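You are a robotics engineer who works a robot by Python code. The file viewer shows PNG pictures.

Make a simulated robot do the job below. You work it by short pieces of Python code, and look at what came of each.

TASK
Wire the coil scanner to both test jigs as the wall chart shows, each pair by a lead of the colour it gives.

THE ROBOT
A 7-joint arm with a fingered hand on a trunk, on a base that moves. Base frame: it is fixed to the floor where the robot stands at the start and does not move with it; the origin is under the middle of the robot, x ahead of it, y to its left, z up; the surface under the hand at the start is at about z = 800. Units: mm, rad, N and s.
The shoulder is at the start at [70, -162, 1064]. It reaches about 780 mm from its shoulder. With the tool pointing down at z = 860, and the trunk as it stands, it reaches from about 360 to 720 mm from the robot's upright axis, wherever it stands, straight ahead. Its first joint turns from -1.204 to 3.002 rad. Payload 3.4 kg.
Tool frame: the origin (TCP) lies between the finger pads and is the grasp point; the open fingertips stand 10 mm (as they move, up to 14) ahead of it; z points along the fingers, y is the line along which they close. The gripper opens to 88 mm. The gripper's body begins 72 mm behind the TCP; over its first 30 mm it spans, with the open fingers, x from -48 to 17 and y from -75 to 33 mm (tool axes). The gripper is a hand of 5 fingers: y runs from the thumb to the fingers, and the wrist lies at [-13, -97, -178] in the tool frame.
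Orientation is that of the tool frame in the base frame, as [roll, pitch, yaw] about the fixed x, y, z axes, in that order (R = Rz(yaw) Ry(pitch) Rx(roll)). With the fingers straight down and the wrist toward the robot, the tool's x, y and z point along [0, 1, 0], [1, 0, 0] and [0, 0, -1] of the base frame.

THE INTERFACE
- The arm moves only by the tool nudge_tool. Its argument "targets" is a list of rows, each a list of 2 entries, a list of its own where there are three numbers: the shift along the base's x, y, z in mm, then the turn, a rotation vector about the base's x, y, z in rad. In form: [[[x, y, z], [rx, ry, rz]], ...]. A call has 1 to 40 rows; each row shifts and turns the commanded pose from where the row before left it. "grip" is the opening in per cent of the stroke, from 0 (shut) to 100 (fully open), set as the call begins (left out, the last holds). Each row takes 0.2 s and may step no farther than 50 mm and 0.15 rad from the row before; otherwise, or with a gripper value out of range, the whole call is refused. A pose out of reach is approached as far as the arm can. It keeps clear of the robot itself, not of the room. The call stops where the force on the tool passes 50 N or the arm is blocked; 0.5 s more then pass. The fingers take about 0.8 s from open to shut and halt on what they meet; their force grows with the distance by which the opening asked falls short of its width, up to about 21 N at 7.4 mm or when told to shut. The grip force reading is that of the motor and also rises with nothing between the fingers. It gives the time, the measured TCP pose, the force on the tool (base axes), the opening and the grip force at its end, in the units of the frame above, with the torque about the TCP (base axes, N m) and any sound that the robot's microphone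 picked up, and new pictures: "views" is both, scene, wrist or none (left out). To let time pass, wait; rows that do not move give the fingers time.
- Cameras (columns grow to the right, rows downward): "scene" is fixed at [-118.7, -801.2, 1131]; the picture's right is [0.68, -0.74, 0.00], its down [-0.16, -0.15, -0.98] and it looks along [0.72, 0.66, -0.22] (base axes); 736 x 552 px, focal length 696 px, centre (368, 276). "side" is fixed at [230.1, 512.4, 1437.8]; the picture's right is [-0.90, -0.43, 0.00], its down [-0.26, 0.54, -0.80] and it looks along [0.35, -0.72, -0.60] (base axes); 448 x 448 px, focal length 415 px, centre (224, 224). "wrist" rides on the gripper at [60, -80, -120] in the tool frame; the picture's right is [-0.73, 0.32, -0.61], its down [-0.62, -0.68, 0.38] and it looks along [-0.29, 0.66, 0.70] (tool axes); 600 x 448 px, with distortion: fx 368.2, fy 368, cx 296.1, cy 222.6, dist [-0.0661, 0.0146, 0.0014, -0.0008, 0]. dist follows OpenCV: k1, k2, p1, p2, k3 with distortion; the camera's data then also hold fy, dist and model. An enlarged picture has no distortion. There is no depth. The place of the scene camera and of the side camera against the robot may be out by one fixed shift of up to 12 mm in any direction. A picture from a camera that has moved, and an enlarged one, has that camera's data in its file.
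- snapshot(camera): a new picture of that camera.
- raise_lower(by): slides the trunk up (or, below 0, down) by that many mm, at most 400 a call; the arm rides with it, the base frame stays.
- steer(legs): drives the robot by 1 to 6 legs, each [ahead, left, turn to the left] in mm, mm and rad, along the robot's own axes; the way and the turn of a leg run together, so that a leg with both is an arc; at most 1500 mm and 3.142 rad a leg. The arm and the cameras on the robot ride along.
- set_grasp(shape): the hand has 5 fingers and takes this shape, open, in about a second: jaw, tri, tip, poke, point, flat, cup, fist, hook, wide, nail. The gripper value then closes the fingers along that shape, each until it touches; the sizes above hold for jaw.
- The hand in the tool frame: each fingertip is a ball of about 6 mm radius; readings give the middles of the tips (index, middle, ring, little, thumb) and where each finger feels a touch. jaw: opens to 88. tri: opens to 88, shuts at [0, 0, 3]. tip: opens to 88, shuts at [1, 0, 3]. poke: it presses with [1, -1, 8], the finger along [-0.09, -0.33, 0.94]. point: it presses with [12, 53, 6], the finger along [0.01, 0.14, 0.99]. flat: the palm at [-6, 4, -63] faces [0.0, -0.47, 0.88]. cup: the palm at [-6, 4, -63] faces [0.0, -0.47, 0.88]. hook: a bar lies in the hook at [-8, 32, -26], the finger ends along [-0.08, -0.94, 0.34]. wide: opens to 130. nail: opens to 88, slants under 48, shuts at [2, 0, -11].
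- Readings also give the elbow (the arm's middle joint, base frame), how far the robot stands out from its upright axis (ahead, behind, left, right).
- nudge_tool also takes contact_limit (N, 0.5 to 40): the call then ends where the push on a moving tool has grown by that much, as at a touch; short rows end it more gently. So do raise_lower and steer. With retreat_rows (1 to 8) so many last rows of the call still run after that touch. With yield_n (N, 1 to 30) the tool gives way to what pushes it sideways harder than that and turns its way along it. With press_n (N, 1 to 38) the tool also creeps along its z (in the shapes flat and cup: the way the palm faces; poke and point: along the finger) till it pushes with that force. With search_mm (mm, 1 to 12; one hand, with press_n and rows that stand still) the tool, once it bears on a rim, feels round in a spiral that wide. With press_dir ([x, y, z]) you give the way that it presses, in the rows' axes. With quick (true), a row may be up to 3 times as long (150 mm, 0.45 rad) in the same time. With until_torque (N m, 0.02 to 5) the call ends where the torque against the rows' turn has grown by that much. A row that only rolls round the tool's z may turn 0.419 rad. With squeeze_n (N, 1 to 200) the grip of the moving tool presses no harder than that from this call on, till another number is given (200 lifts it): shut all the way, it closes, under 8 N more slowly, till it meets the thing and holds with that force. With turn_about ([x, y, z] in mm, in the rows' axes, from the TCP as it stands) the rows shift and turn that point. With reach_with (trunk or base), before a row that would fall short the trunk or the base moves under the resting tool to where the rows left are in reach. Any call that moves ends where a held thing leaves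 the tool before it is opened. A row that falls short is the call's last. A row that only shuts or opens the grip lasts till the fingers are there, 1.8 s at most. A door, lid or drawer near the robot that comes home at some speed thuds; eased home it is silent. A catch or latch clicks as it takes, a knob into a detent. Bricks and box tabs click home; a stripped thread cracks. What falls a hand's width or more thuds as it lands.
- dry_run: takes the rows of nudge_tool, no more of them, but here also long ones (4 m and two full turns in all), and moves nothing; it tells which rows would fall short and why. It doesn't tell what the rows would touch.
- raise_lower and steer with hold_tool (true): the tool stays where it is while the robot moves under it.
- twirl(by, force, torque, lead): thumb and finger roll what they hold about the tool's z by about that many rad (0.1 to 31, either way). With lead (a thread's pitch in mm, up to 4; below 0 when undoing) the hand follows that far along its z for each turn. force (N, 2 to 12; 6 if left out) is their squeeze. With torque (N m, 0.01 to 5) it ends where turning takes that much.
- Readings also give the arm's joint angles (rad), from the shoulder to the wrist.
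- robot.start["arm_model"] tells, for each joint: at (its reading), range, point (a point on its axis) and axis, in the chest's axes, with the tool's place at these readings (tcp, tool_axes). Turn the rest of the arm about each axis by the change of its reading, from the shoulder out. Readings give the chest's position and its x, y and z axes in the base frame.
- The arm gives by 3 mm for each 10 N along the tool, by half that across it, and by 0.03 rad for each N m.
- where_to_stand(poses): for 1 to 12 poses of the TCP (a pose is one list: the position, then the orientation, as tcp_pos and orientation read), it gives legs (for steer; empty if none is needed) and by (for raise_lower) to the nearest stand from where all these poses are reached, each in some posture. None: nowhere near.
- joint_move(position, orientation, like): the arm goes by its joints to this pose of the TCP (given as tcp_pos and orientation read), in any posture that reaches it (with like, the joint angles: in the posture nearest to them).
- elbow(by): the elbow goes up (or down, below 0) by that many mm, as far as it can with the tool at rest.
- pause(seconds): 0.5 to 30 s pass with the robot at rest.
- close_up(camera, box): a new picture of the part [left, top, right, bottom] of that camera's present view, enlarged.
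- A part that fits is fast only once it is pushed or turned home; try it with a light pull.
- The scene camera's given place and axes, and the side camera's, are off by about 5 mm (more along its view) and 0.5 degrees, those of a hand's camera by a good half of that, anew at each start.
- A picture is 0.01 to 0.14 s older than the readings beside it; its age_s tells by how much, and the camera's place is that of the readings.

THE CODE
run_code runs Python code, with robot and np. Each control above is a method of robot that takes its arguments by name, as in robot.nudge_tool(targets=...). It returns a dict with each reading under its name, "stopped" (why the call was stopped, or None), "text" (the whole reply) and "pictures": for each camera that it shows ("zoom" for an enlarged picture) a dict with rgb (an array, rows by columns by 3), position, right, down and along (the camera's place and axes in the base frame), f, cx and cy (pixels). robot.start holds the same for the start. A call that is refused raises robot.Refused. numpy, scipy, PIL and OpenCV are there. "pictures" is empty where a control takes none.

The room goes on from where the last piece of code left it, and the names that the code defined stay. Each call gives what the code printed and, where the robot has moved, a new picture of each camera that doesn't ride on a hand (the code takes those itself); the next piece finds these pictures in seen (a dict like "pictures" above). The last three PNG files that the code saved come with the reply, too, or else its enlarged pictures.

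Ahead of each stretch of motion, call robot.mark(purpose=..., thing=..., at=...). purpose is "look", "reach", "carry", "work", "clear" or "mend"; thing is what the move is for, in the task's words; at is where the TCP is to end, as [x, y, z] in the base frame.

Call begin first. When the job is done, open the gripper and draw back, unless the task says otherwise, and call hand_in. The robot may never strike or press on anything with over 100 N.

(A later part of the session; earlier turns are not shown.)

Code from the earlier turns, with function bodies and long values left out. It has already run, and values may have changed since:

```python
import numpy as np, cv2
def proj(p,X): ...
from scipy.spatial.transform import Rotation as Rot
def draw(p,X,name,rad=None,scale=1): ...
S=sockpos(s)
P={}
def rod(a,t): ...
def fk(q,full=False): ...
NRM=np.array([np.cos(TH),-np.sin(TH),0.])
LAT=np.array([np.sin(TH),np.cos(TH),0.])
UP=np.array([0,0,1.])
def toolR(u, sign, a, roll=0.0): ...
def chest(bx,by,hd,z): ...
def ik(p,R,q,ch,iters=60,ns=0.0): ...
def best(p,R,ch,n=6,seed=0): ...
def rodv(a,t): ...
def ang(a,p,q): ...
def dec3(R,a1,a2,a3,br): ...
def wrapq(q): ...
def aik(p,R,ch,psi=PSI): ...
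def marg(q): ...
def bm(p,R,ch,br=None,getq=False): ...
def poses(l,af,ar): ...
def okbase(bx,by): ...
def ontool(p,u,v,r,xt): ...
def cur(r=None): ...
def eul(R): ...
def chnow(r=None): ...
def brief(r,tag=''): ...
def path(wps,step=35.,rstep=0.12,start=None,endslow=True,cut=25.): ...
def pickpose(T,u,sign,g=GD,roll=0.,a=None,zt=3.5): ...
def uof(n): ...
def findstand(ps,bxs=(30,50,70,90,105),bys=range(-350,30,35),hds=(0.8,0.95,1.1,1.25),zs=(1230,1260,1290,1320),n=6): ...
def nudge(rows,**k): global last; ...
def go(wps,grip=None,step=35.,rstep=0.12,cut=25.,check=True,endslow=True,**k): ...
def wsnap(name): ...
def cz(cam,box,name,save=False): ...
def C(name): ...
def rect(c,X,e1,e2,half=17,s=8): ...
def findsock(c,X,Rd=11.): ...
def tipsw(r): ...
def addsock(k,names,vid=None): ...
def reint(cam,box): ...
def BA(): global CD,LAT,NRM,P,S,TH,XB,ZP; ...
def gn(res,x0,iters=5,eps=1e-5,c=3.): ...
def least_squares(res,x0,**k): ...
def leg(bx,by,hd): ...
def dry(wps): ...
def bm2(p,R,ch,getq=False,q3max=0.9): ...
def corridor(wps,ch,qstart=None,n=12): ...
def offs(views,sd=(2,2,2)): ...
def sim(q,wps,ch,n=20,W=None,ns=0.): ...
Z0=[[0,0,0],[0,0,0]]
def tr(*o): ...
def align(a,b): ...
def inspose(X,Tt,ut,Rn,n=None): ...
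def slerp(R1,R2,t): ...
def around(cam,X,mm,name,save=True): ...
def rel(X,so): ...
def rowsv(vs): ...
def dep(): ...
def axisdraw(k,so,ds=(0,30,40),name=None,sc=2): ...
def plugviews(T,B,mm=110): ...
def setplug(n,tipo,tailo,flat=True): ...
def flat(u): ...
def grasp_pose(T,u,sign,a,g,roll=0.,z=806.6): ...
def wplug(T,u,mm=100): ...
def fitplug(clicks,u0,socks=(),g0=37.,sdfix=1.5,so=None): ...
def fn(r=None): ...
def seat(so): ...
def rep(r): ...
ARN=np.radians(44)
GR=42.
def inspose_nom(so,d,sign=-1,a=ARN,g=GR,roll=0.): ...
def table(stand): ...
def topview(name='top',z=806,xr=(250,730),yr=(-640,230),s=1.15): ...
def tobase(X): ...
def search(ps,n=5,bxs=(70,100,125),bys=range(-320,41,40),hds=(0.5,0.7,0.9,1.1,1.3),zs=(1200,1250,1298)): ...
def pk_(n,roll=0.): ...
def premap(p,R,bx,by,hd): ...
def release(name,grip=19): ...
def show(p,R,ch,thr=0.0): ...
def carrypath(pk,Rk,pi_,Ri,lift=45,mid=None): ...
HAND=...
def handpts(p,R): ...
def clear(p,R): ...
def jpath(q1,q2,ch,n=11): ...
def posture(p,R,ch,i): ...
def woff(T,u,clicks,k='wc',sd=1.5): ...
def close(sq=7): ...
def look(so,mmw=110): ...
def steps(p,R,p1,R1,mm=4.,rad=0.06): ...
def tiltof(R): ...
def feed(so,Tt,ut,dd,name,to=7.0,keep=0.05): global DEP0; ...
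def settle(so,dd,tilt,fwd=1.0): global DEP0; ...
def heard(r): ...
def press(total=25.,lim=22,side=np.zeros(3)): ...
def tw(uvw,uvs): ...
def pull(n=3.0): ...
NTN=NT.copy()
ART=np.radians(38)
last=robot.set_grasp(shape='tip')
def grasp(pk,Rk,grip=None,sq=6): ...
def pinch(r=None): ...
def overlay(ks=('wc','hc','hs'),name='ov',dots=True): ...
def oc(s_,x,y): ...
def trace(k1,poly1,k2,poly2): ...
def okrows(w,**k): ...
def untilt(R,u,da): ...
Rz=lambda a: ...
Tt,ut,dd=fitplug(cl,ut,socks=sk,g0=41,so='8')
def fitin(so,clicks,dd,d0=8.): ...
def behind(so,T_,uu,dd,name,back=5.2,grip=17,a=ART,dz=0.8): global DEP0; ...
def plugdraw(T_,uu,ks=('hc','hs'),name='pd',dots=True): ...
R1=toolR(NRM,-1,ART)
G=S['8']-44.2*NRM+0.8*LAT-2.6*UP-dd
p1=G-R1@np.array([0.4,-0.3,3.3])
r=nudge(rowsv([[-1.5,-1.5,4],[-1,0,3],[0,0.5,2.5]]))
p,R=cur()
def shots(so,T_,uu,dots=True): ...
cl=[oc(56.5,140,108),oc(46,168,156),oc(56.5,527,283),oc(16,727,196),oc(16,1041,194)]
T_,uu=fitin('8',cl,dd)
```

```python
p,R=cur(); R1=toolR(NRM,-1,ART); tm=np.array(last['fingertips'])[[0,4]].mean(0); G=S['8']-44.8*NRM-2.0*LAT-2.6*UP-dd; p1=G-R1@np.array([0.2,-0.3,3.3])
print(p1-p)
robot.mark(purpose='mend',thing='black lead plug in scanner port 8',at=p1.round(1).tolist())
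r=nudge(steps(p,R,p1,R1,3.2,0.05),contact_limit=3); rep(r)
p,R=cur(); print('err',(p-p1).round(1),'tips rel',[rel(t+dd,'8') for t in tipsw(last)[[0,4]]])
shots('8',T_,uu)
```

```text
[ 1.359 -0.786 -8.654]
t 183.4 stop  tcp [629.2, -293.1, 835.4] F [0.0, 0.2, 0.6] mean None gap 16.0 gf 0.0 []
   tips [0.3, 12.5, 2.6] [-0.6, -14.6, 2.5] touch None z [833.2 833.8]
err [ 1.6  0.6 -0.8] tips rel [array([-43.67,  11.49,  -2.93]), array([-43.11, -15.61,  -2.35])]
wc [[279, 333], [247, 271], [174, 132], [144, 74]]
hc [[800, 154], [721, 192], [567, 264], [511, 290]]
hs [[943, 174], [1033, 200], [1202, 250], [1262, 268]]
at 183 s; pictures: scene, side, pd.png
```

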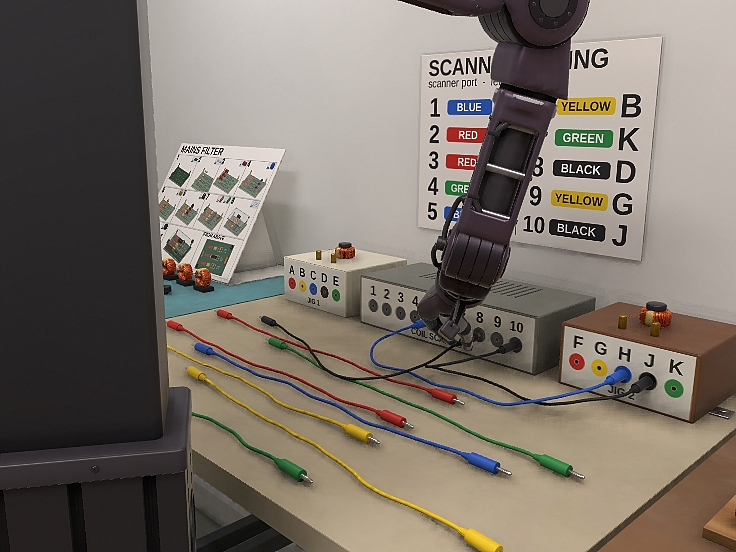

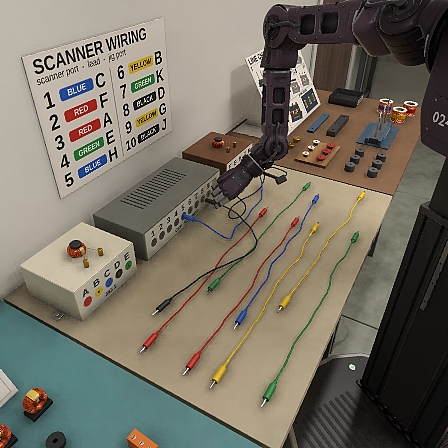

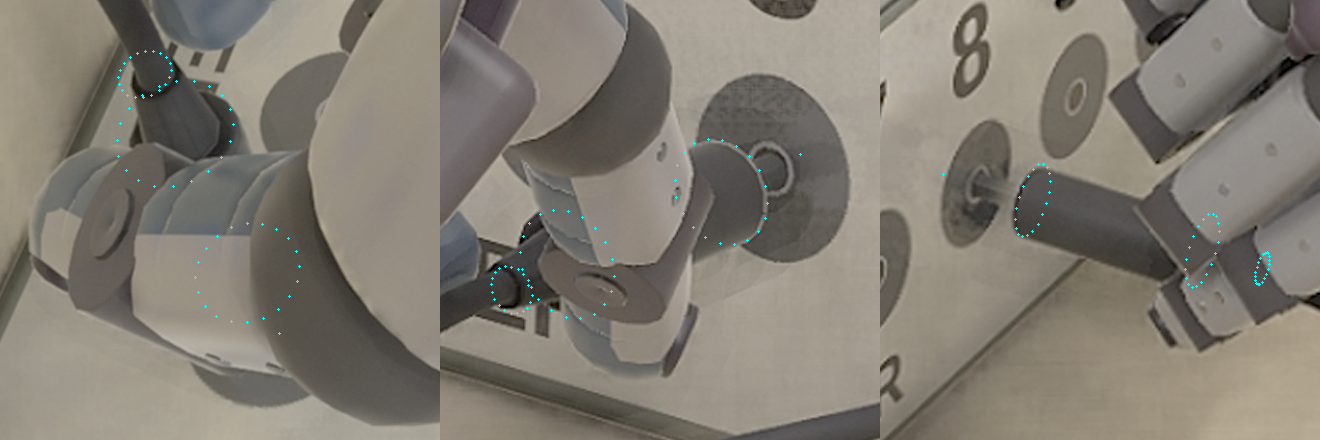

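```python
def sep(r=None):
    r=r or last; f=np.array(r['fingertips']); return round(float(f[0,1]-f[4,1]),1)
def tipsrel(so): return np.mean([rel(t+dd,so) for t in tipsw(last)[[0,4]]],0).round(1)
p,R=cur(); robot.mark(purpose='work',thing='black lead plug in scanner port 8',at=(p+NRM*11).round(1).tolist())
r=nudge([[[-0.5,0.3,0.3],[0,0,0]],Z0],grip=0,squeeze_n=7); rep(r); print(sep(),tipsrel('8'))
if r['touch'] and r['touch'][0] and r['touch'][4] and sep()>11.5:
    e=tipsrel('8'); v=NRM*19-LAT*e[1]+UP*(-1.2-e[2])
    r=nudge(rowsv([NRM*3.5-LAT*e[1]*0.5+UP*(-1.2-e[2])*0.5]*2+[NRM*3.5]*4),contact_limit=22); rep(r); print(sep(),tipsrel('8'),fn(),heard(r))
seat('8')
```

```text
t 184.9 stop  tcp [628.8, -293.1, 835.8] F [-1.6, 0.0, -1.0] mean None gap 0.0 gf 7.4 []
   tips [1.0, 5.5, 4.4] [0.8, -8.0, 2.8] touch [[-0.5, 2.8, 4.1], None, None, None, [-0.3, -4.8, 4.6]] z [831.7 833.1]
13.5 [-44.   -2.3  -3.7]
t 186.5 stop  tcp [642.3, -291.3, 839.5] F [-13.9, 2.7, -0.2] mean None gap 0.0 gf 6.9 ['heard: snap']
   tips [1.0, 5.5, 4.4] [3.0, -8.0, 3.5] touch [[0.8, 3.0, 3.9], None, None, None, [1.9, -3.8, 3.4]] z [835.4 834.9]
13.5 [-31.3   0.4  -1. ] -14.0 True
at 187 s; pictures: scene, side, seat.png
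```

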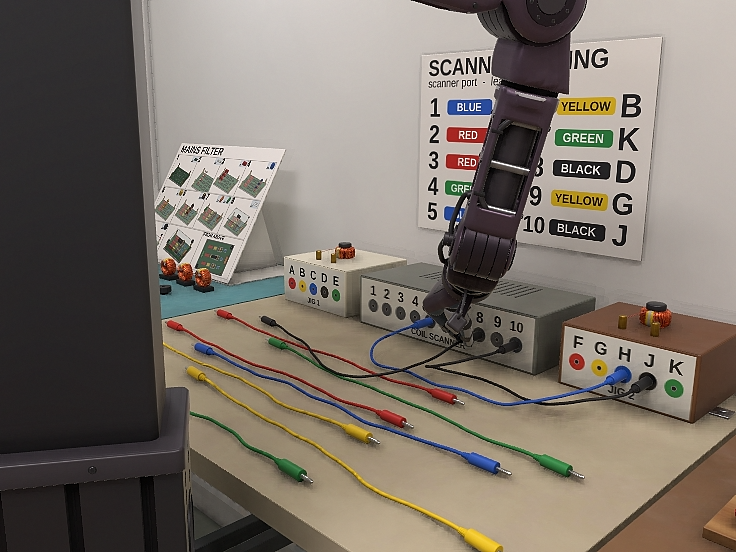

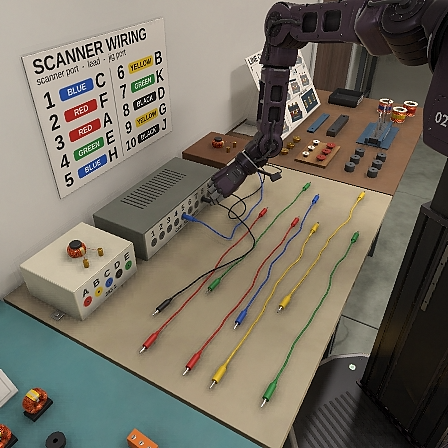

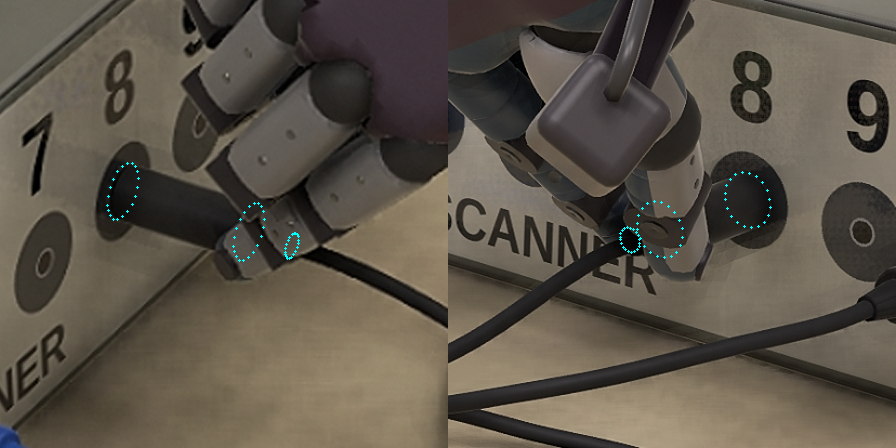

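```python
DEP0=cur()[0]@NRM-16
pull(2.5); print(sep(),tipsrel('8')); seat('8')
plugviews(*P['K2L'],mm=120)
```

```text
t 188.4 stop  tcp [639.3, -291.3, 838.3] F [3.6, 0.8, 0.3] mean [0.19, 0.6, 0.08] gap 0.0 gf 7.5 []
   tips [1.0, 5.5, 4.4] [0.5, -8.6, 3.7] touch [[0.9, 3.3, 3.9], None, None, None, [-0.2, -4.2, 2.9]] z [834.2 835.1]
pull 3.5 depth 13.0
14.1 [-33.2  -0.1  -1.5]
hc [[302.0, 258.0], [441.0, 306.0]]
hs [[172.0, 287.0], [277.0, 169.0]]
at 188 s; pictures: scene, side, seat.png, hc.png, hs.png
```

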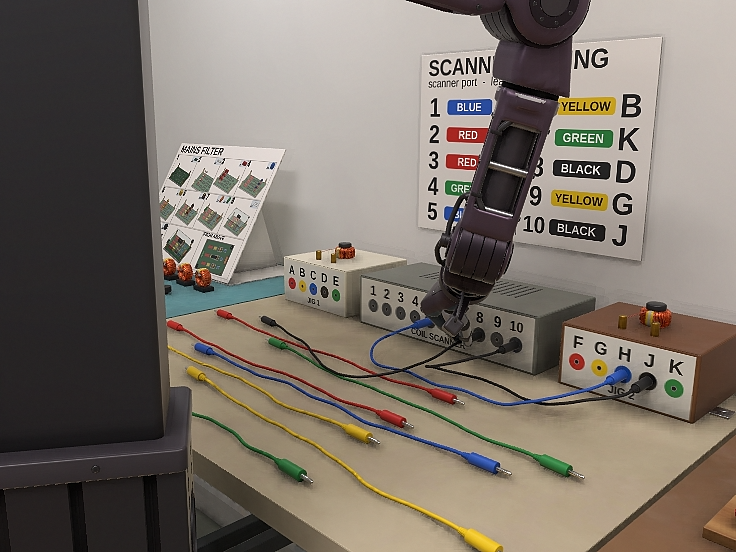

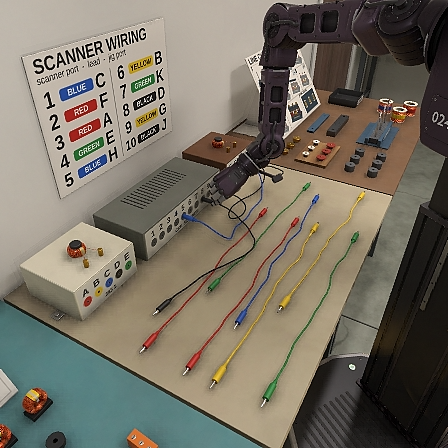

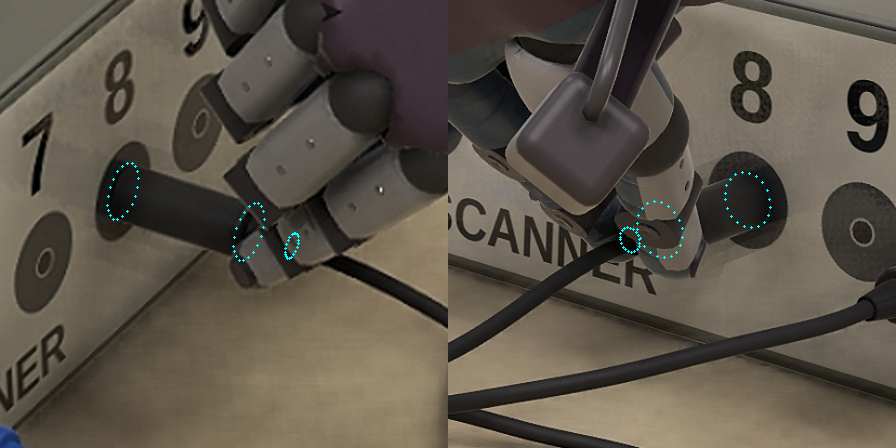

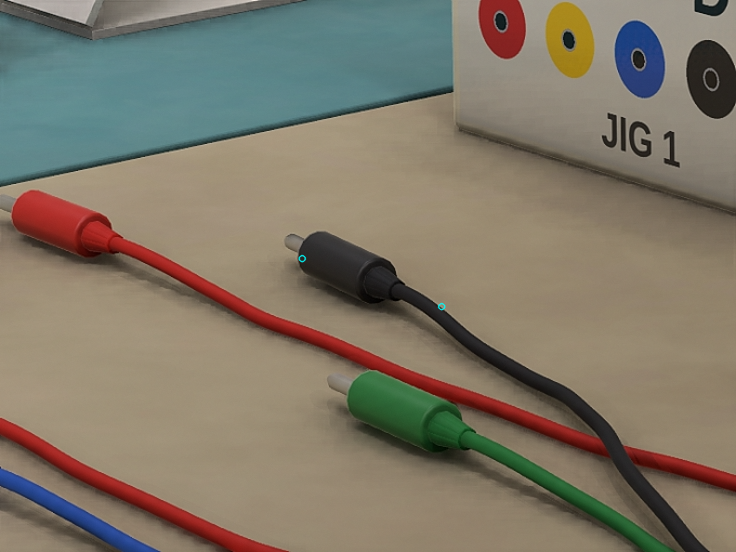

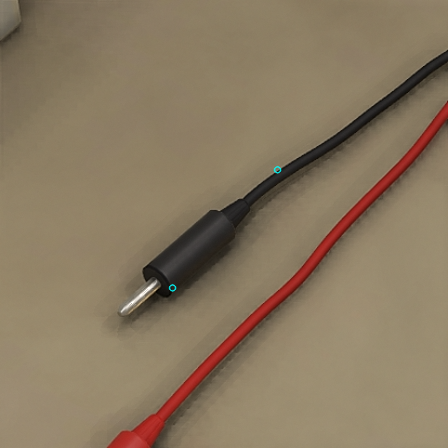

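```python
T,u=setplug('K2L',[('hc',(286,240)),('hs',(119,315))],[('hc',(397,290)),('hs',(246,205))])
print(u)
print(np.array(HAND).shape)
NT=NTN
pk,Rk=grasp_pose(T,u,-1,ARN,GR,0,807.3); print(pk,pk+Rk@[60,-80,-120],pk+Rk@[-13,-97,-178])
```

```text
K2L [588.6  80.  806.3] [0.2 0.2] [578.   24.5 806.6] [0.1 0.1] len 56.5
[ 0.188  0.982 -0.005]
(15, 3)
[581.774  47.909 800.633] [636.559 -91.395 845.274] [655.553 -82.588 937.706]
at 188 s; pictures: none, as the robot has not moved
```

```python
ps=[pk_('K2L'),inspose_nom('D',-10),inspose_nom('D',22),pk_('R1L'),inspose_nom('A',22),pk_('G1L'),inspose_nom('E',22,roll=0.45)]
print('left'); o=search(ps,bxs=(70,95),bys=range(-260,-59,20),hds=(1.0,1.1,1.2,1.3,1.4),zs=(1250,1275,1298))
ps2=ps+[pk_('R1R'),inspose_nom('3',22),inspose_nom('4',22,roll=-0.35),pk_('G1R')]
print('all'); o=search(ps2,bxs=(70,95),bys=range(-260,-59,20),hds=(0.9,1.0,1.1,1.2,1.3,1.4),zs=(1250,1275,1298))
print('now',[round(float(bm2(*x_,chnow())),2) for x_ in ps2])
```

```text
left
   ((95, -160, 1.4, 1298), array([0.34, 0.65, 0.72, 0.31, 0.89, 0.38, 0.54]))
   ((95, -140, 1.4, 1298), array([0.33, 0.61, 0.67, 0.31, 0.88, 0.33, 0.49]))
   ((95, -120, 1.4, 1298), array([0.31, 0.56, 0.64, 0.34, 0.84, 0.33, 0.44]))
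   ((95, -180, 1.4, 1298), array([0.35, 0.68, 0.77, 0.31, 0.87, 0.38, 0.59]))
   ((95, -200, 1.4, 1298), array([0.36, 0.72, 0.8 , 0.31, 0.87, 0.42, 0.65]))
all
   ((95, -140, 1.3, 1298), array([0.35, 0.72, 0.79, 0.25, 0.89, 0.38, 0.62, 0.33, 0.43, 0.55, 0.26]))
   ((95, -100, 1.2, 1298), array([0.29, 0.75, 0.83, 0.25, 0.9 , 0.32, 0.64, 0.37, 0.44, 0.59, 0.28]))
   ((70, -160, 1.3, 1275), array([0.32, 0.76, 0.85, 0.25, 0.9 , 0.36, 0.65, 0.27, 0.46, 0.39, 0.26]))
   ((95, -120, 1.2, 1298), array([0.33, 0.77, 0.85, 0.25, 0.88, 0.3 , 0.68, 0.36, 0.49, 0.64, 0.29]))
   ((70, -140, 1.3, 1298), array([0.25, 0.77, 0.86, 0.25, 0.88, 0.31, 0.67, 0.33, 0.45, 0.64, 0.29]))
now [0.12, 0.75, 0.82, -0.47, 0.38, 0.19, 0.77, 0.22, 0.92, 0.71, 0.34]
at 188 s; pictures: none, as the robot has not moved
```

```python
p,R=cur(); ST=(95,-140,1.3)
def postmap(p,R,bx,by,hd):
    x_,y_,h_=last['robot x, y, heading']; A_=Rot.from_euler('z',hd-h_).as_matrix()
    return A_@(p-[x_,y_,0])+[bx,by,0],A_@R
w1=[(p-NRM*6+UP*16,R),(p-NRM*45+UP*55+LAT*8,Rz(0.25)@R),(p-NRM*62+UP*58+LAT*20,Rz(0.6)@R)]
qs=sim(last['joint angles'],w1,chnow()); print(okrows(w1),qs[-1].round(2),marg(qs).min().round(2))
p2,R2=postmap(*w1[-1],*ST); print(p2,clear(p2,R2))
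for t in np.linspace(0,1,5):
    x_,y_,h_=last['robot x, y, heading']; b_=np.array([x_,y_,h_])*(1-t)+t*np.array(ST); pp,RR=postmap(*w1[-1],*b_); print(pp.round(0),clear(pp,RR).round(0))
w2=[(pk+[0,-6,45],untilt(Rk,u,0.1)),(pk+[0,0,18],Rk),(pk,Rk)]
qs2=sim(qs[-1],w2,chest(*ST,1296)); print(qs2[::20].round(2),marg(qs2).min().round(2)); print(leg(*ST))
```

```text
True [ 0.71  1.69 -2.    1.83 -2.05 -0.56  2.22] 0.45
[563.729  -0.583 896.3  ] 98.19096764867447
[ 579. -267.  896.] 91.0
[ 581. -200.  896.] 90.0
[ 579. -133.  896.] 92.0
[573. -66. 896.] 98.0
[564.  -1. 896.] 98.0
[[ 0.71  1.69 -2.    1.83 -2.05 -0.56  2.22]
 [ 0.74  1.39 -1.95  1.25 -2.83 -0.87  2.75]
 [ 0.6   1.27 -1.91  1.09 -2.65 -0.97  2.56]
 [ 0.56  1.2  -1.9   0.99 -2.62 -1.02  2.55]] 0.03
[np.float64(90.8), np.float64(38.4), 0.349]
at 188 s; pictures: scene, side
```

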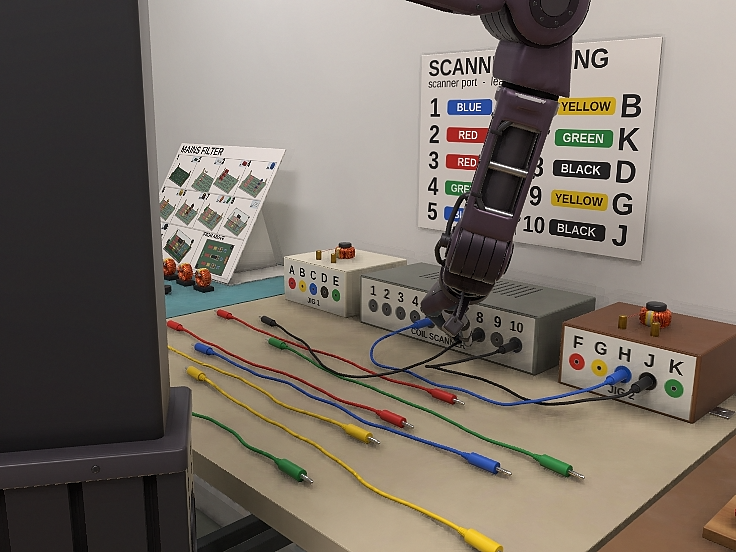

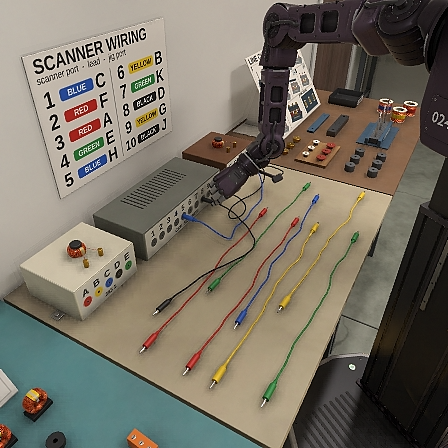

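```python
def leave(name,wps,grip=19,step=35.,cut=25.,endslow=True):
    rows,_=path(wps,step,0.12,cut=cut,endslow=endslow); rows=[Z0]+rows
    d=robot.dry_run(targets=rows)
    if 'every row is in reach' not in d['text']: print(d['text']); raise RuntimeError('dry')
    robot.mark(purpose='clear',thing=name,at=np.round(wps[-1][0],1).tolist())
    r=nudge(rows,grip=grip); print('err',(cur()[0]-wps[-1][0]).round(1)); rep(r); return r
leave('black lead plug in scanner port 8',w1,grip=18)
robot.mark(purpose='reach',thing='black lead, free plug',at=pk.round(1).tolist())
last=robot.steer(legs=[[float(v) for v in leg(*ST)]]); print(last['stopped'],last['robot x, y, heading'],last['tcp_pos'])
last=robot.set_grasp(shape='nail'); rep(last)
seat('8'); plugviews(*P['K2L'],mm=120)
```

```text
err [-3.9 -1.   1. ]
t 191.2 stop  tcp [574.8, -268.3, 897.3] F [-0.2, -0.1, -0.4] mean None gap 17.6 gf 0.0 []
   tips [0.1, 13.9, 3.1] [-0.4, -14.7, 2.0] touch None z [894.8 896. ]
None [94.1, -141.2, 1.313] [559.6, -0.0, 898.1]
t 194.1 stop  tcp [559.8, -0.4, 898.2] F [-0.2, 0.4, -0.6] mean None gap 82.5 gf 0.1 []
   tips [0.3, 48.0, 2.0] [-0.3, -50.0, 1.3] touch None z [896.6 897.2]
hc [[319.0, 253.0], [429.0, 303.0]]
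hs [[165.0, 283.0], [291.0, 172.0]]
at 194 s; pictures: scene, side, seat.png, hc.png, hs.png
```

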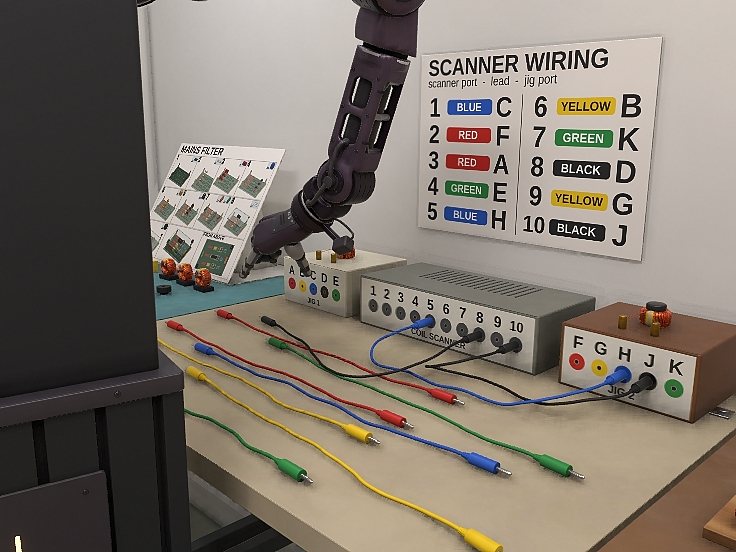

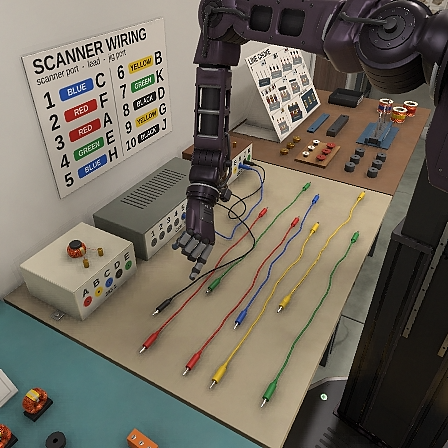

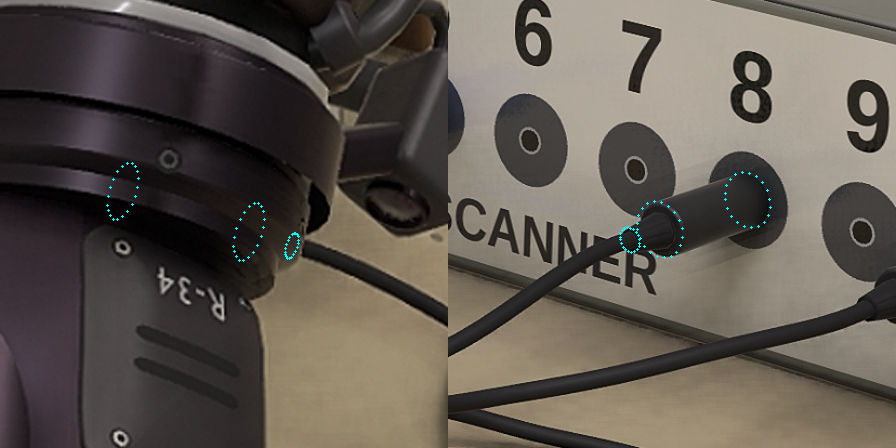

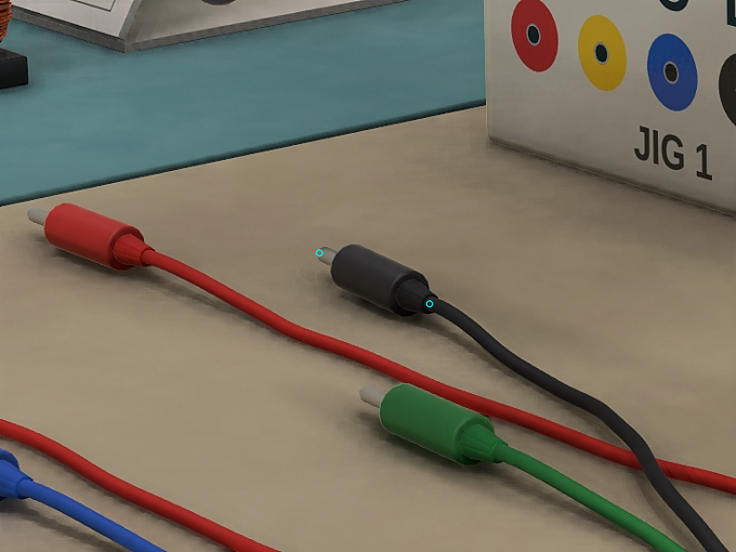

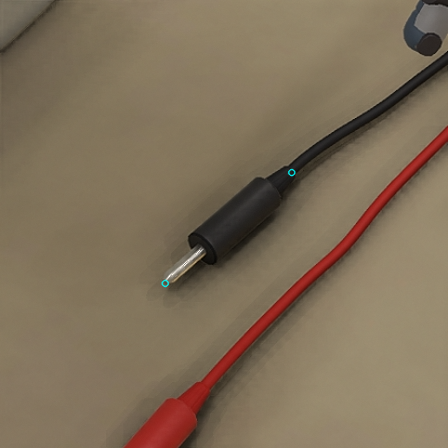

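```python
def pinch(r=None):
    r=r or last; f=np.array(r['fingertips'])[[0,4]].mean(0); return f+([0.3,0.2,0.9] if r['shape']=='nail' else [0.5,0.3,0.7])
robot.mark(purpose='reach',thing='black lead, free plug',at=pk.round(1).tolist())
r=go([(pk+[0,-4,45],untilt(Rk,u,0.08)),(pk+[0,0,16],Rk)],grip=22); rep(r)
wplug(T,u)
```

```text
go 8 rows; err [-1.5 -0.2 -1. ] [-0.001  0.004 -0.006]  t 196.1 stop None tcp [580.3, 47.7, 815.6] F [0.5, 0.9, -0.2] gap 19.0 gf 0.0
t 196.1 stop  tcp [580.3, 47.7, 815.6] F [0.5, 0.9, -0.2] mean None gap 19.0 gf 0.0 []
   tips [1.3, 13.5, -10.2] [1.8, -16.5, -11.2] touch None z [822.1 822.4]
[[324.0, 306.0], [312.0, 260.0], [286.0, 154.0], [275.0, 111.0]]
at 196 s; pictures: scene, side, wc.png
```

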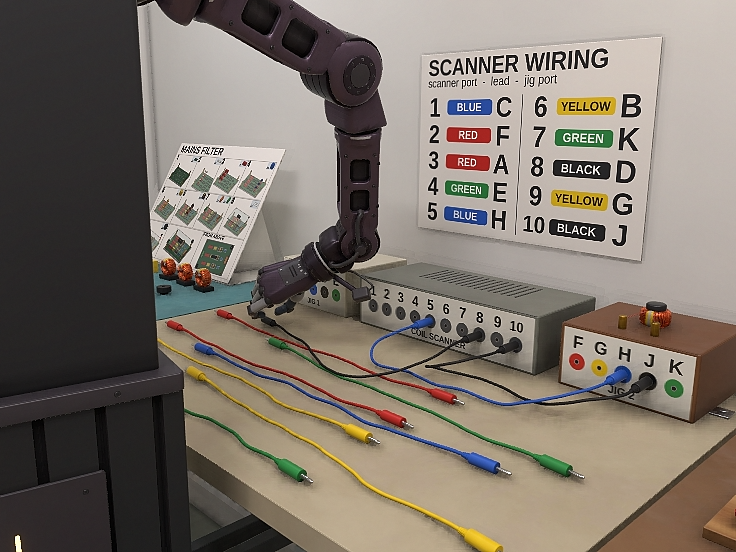

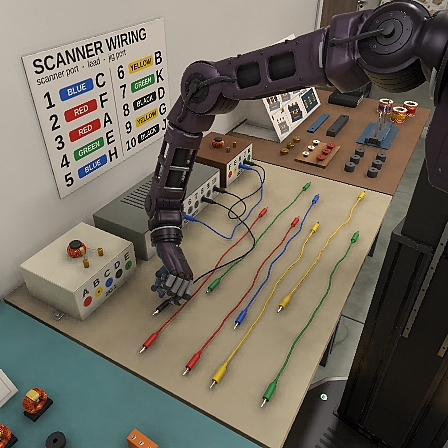

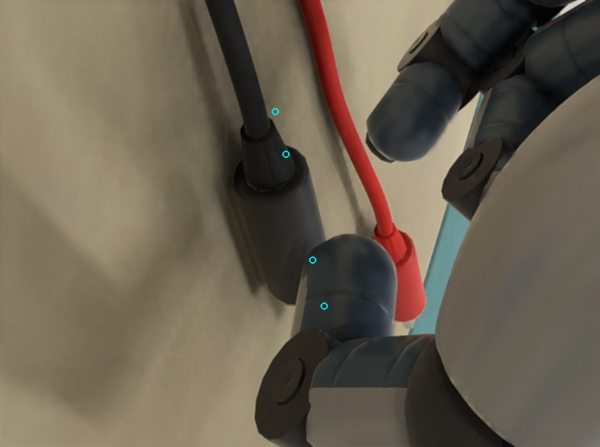

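```python
d_=woff(T,u,[(46,(270,172)),(56.5,(257,128))],sd=3)
p,R=cur(); G=p+R@pinch()
around('scene',G-[0,0,8],110,'hc',False);around('side',G-[0,0,8],110,'hs',False)
for k in ('hc','hs'): draw(C(k),list(tipsw(last)[[0,4]])+[T,T-56.5*u],k); print(proj(C(k),tipsw(last)[[0,4]]).round(0))
```

```text
woff [ 4.1 -1.1 -0.8] [-0.   0.2  0.3 -0.2  1.4 -0.4 -0.8]
[[315. 252.]
 [424. 233.]]
[[259. 228.]
 [191. 182.]]
at 196 s; pictures: hc.png, hs.png
```

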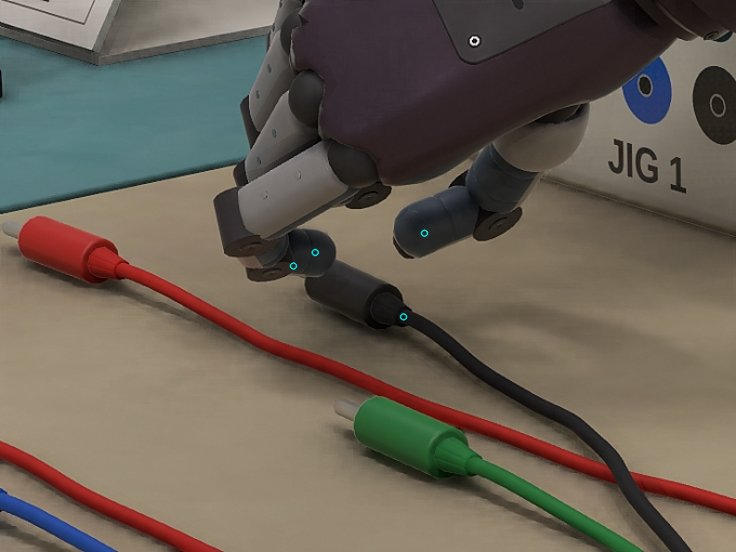

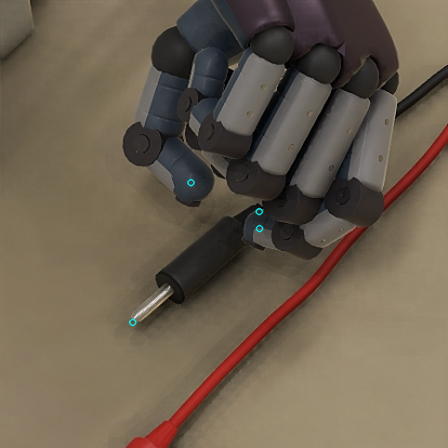

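```python
def close(sq=5):
    r=nudge([[[0,0,-2],[0,0,0]],Z0,Z0],press_n=3,press_dir=[0,0,-1]); rep(r)
    if not (r.get('touch') and (r['touch'][0] or r['touch'][4])) or max(tipsw(r)[[0,4],2])>809.6:
        r=nudge([Z0,Z0],press_n=3,press_dir=[0,0,-1]); rep(r)
    if max(tipsw(r)[[0,4],2])>810.8: print('TIPS HIGH'); return False
    r=nudge([Z0,Z0,Z0],grip=0,squeeze_n=sq,press_n=3,press_dir=[0,0,-1]); rep(r)
    ok=bool(r.get('touch') and r['touch'][0] and r['touch'][4]) and 16<sep()<25
    print('grasp ok',ok,'sep',sep()); return ok
pk2=pk+[2.0,-0.7,-0.8]
ok=grasp(pk2,Rk,sq=6)
p,R=cur(); G=p+R@pinch(); around('wrist',G,100,'wc');around('scene',G,110,'hc');around('side',G,120,'hs')
```

```text
go 4 rows; err [1.8 0.5 0.2] [ 0.004 -0.003  0.003]  t 197.5 stop None tcp [585.6, 47.7, 802.5] F [0.1, 0.3, -0.2] gap 19.4 gf 0.0
t 198.7 stop  tcp [583.6, 47.2, 800.6] F [1.6, 0.9, 6.2] mean [0.78, 0.27, 4.34] gap 20.1 gf 0.1 []
   tips [1.6, 14.5, -10.5] [0.7, -16.9, -11.1] touch [[5.0, 12.3, -5.0], None, None, None, [4.6, -12.9, -5.2]] z [807.  808.1]
t 199.8 stop  tcp [585.1, 49.0, 801.4] F [-0.6, 1.0, 1.8] mean [-1.52, 0.3, 4.13] gap 9.2 gf 4.4 []
   tips [2.7, 9.5, -10.5] [1.7, -11.9, -12.5] touch [[2.9, 5.6, -7.6], None, None, None, [1.8, -6.9, -9.9]] z [807.  809.3]
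grasp ok True sep 21.4
at 200 s; pictures: scene, side, wc.png, hc.png, hs.png
```

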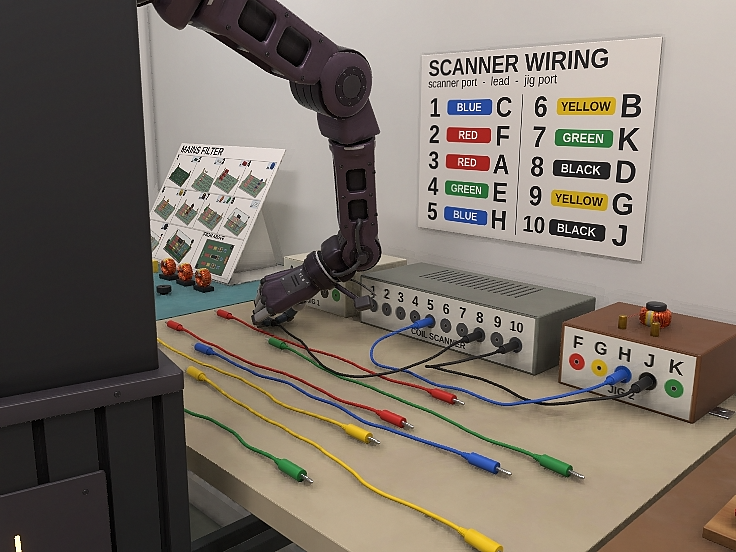

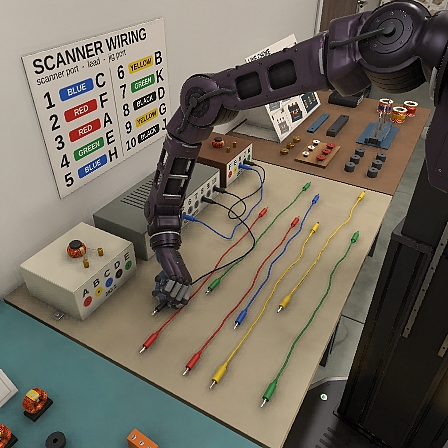

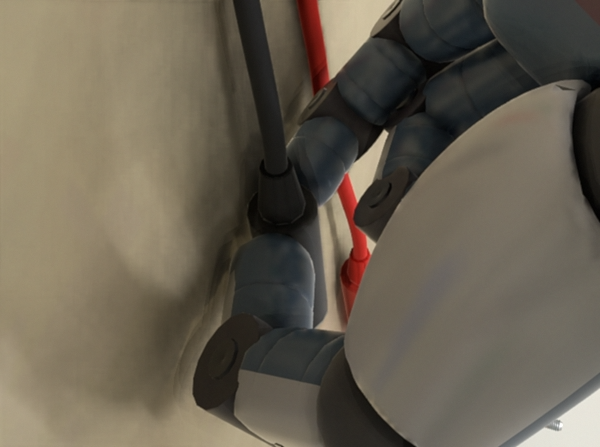

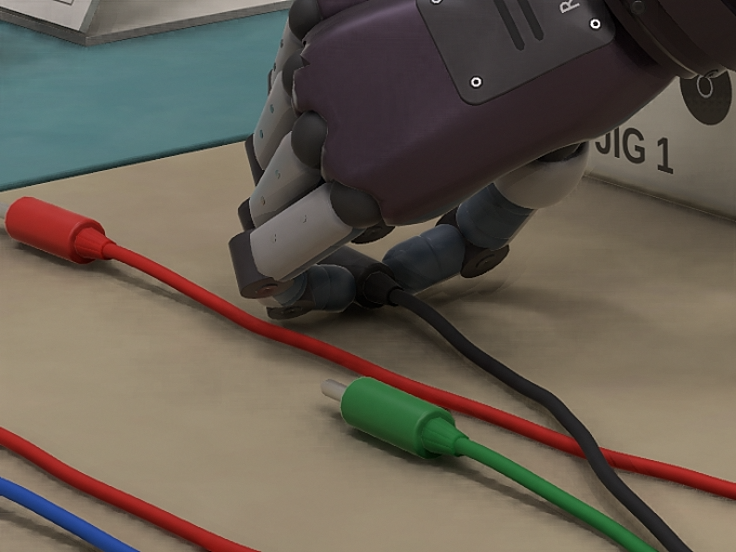

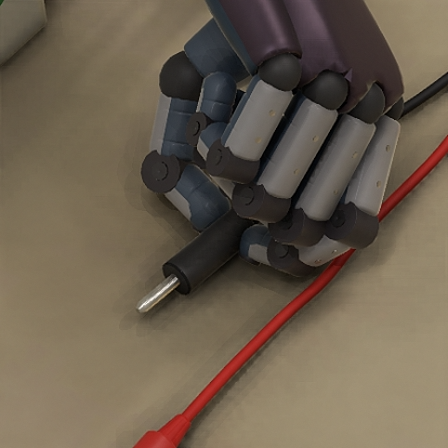

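```python
def held(n,g=None,dz=-1.2):
    """plug pose in the tool from how it lay on the table"""
    global Tt,ut,dd
    p,R=cur(); T,u=P[n][0],flat(uof(n)); G=p+R@pinch(); g=g or float((T-G)@u)
    ut=R.T@u; Tt=pinch()+g*ut; dd=np.zeros(3); print('g',round(g,1),Tt.round(1),ut.round(3)); return u
def front(so,a,roll=0.,out=10.):
    return inspose(S[so]-NRM*out-dd,Tt,ut,toolR(NRM,-1,a,roll))
u=held('K2L',41.5); p,R=cur(); pi_,Ri=front('D',ARN)
w=[(p+[0,0,14],R),(p+[4,0,36],slerp(R,Ri,0.2)),(pi_-NRM*26+UP*5,slerp(R,Ri,0.9)),(pi_-NRM*10,Ri),(pi_,Ri)]
print(okrows(w),[round(clear(*x_)) for x_ in w])
robot.mark(purpose='carry',thing='black lead plug to jig 1 socket D',at=pi_.round(1).tolist())
r=go(w,step=24,rstep=0.12,cut=15); rep(r)
look('D'); overlay()
```

```text
g 41.5 [-27.3  -1.2  18.2] [-0.719 -0.004  0.695]
True [17, 39, 37, 32, 31]
go 16 rows; err [-1.7 -2.9 -0.4] [ 0.003 -0.    -0.   ]  t 203.6 stop None tcp [653.8, 36.8, 830.0] F [-0.5, -0.4, -0.3] gap 8.1 gf 3.0
t 203.6 stop  tcp [653.8, 36.8, 830.0] F [-0.5, -0.4, -0.3] mean None gap 8.1 gf 3.0 []
   tips [3.3, 7.3, -11.1] [1.7, -11.9, -12.5] touch [[2.8, 4.5, -11.3], None, None, None, [3.0, -6.7, -10.9]] z [835.7 837.8]
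wc pred tip/front/rear/tail [[297.0, 262.0], [291.0, 218.0], [275.0, 114.0], [269.0, 72.0]] socket [[308.0, 277.0]]
hc pred tip/front/rear/tail [[407.0, 279.0], [360.0, 289.0], [268.0, 309.0], [237.0, 316.0]] socket [[433.0, 268.0]]
hs pred tip/front/rear/tail [[207.0, 210.0], [244.0, 227.0], [317.0, 259.0], [341.0, 270.0]] socket [[175.0, 203.0]]
wc tip/front/rear/tail in overlay [[233, 306], [225, 253], [207, 131], [199, 78]]
hc tip/front/rear/tail in overlay [[773, 195], [701, 211], [562, 241], [513, 252]]
hs tip/front/rear/tail in overlay [[986, 169], [1059, 201], [1198, 264], [1247, 286]]
at 204 s; pictures: scene, side, hc.png, hs.png, ov.png
```

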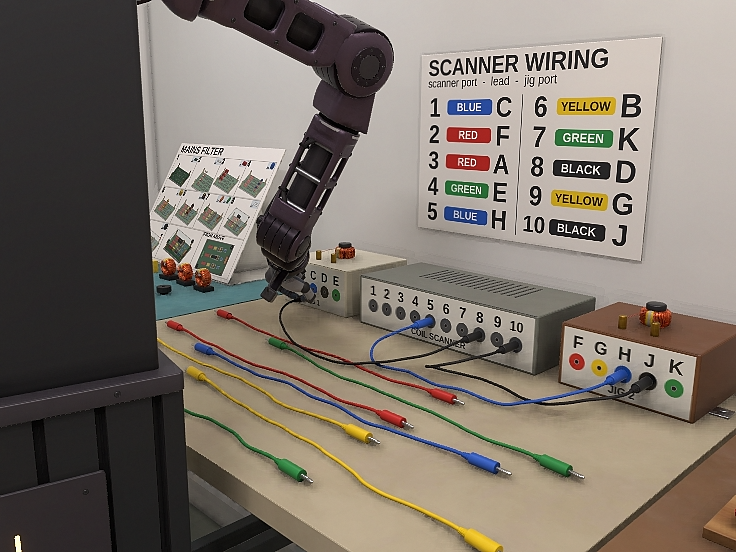

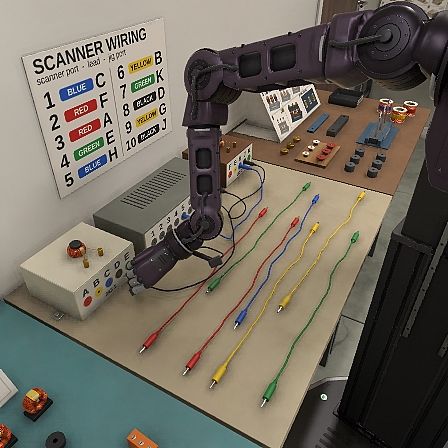

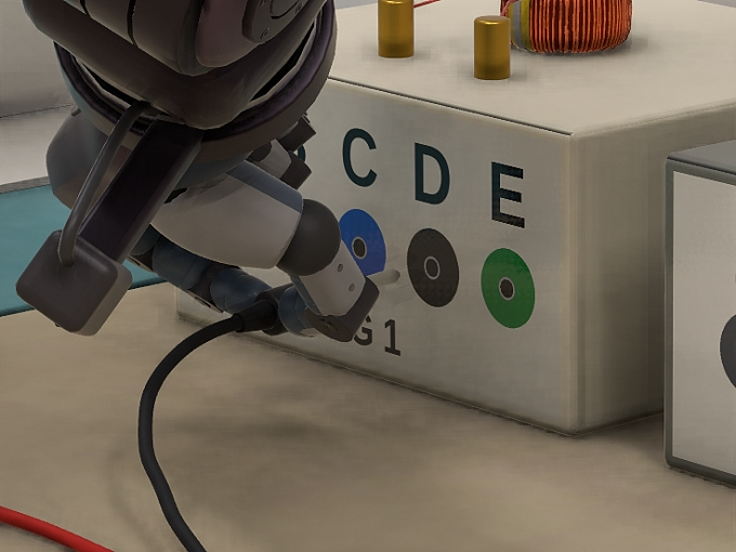

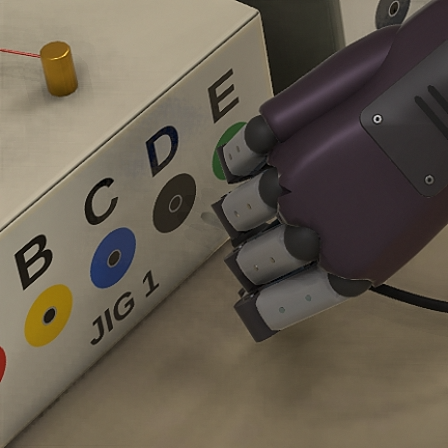

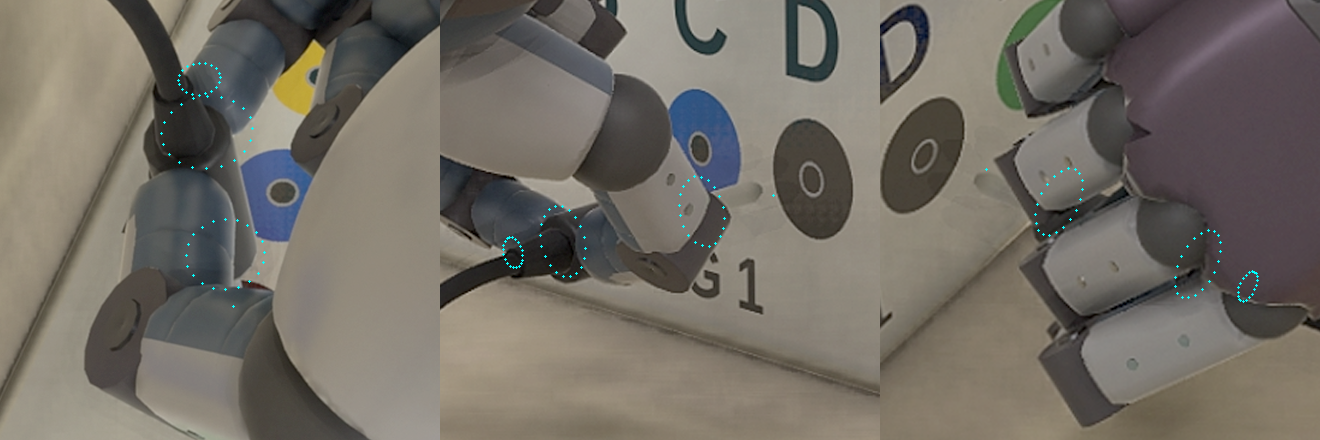

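```python
cl=[oc(56.5,174,92),oc(46,187,137),oc(56.5,514,257),oc(46,564,245),oc(0,762,188),oc(0,975,178)]
sk=[('wc','C',oc(0,282,192)[2])]
Tt,ut,dd=fitplug(cl,ut,socks=sk,g0=41,so='D'); overlay()
```

```text
tip [-26.8  -0.2  18.5] axis [-0.738  0.061  0.672] g 41.7 off [0.2 2.  1.3] res [ 0.4 -0.7  0.5  1.2  0.4  0.7 -0.9  0.1 -0.4  0.2 -0.2 -0.3 -0.3 -0.8]
tip rel. hole (in, left, up) [-11.58  -0.04   0.25] sd [0.39 0.41 0.36] axis left/up 0.064 0.029 sd [0.008 0.01 ]
wc tip/front/rear/tail in overlay [[243, 304], [229, 252], [196, 132], [182, 81]]
hc tip/front/rear/tail in overlay [[772, 188], [701, 208], [563, 248], [514, 262]]
hs tip/front/rear/tail in overlay [[985, 174], [1058, 203], [1199, 260], [1249, 280]]
at 204 s; pictures: ov.png
```

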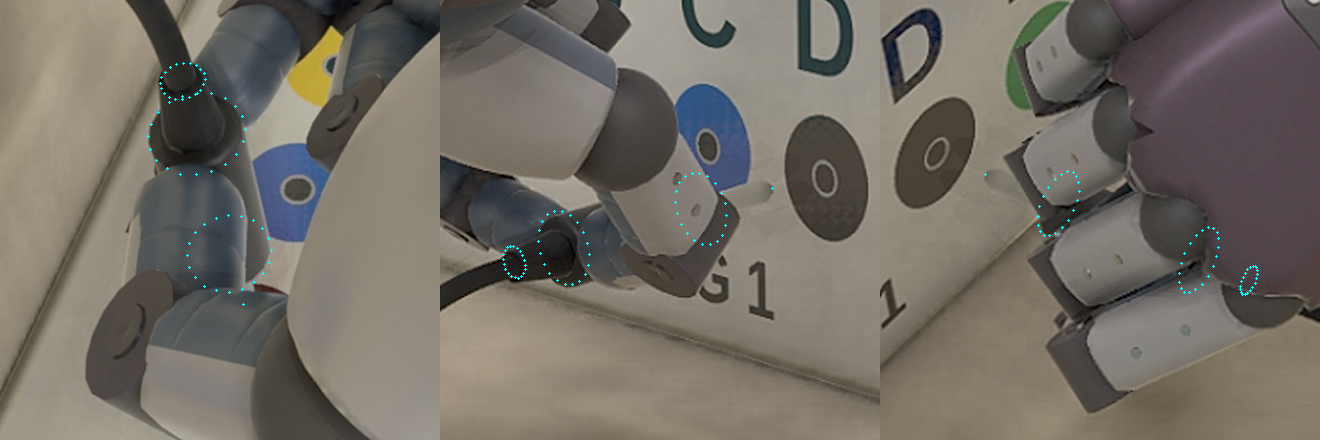

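```python
d=feed('D',Tt,ut,dd,'black lead plug into jig 1 socket D',to=7.5)
look('D'); overlay()
```

```text
t 205.6 stop  tcp [671.4, 38.6, 828.6] F [-2.8, 0.0, -0.5] mean None gap 8.1 gf 2.4 []
   tips [3.3, 7.3, -11.1] [2.6, -11.6, -12.3] touch [[3.6, 4.2, -10.3], None, None, None, [3.8, -8.1, -11.7]] z [834.2 835.6]
depth 5.8
wc pred tip/front/rear/tail [[300.0, 290.0], [290.0, 253.0], [266.0, 165.0], [256.0, 130.0]] socket [[309.0, 275.0]]
hc pred tip/front/rear/tail [[452.0, 273.0], [406.0, 285.0], [316.0, 309.0], [286.0, 317.0]] socket [[433.0, 268.0]]
hs pred tip/front/rear/tail [[165.0, 200.0], [202.0, 218.0], [273.0, 252.0], [297.0, 263.0]] socket [[175.0, 203.0]]
wc tip/front/rear/tail in overlay [[243, 304], [229, 252], [196, 132], [182, 80]]
hc tip/front/rear/tail in overlay [[773, 191], [701, 209], [562, 245], [513, 258]]
hs tip/front/rear/tail in overlay [[986, 166], [1059, 200], [1198, 266], [1247, 290]]
at 206 s; pictures: scene, side, hc.png, hs.png, ov.png
```

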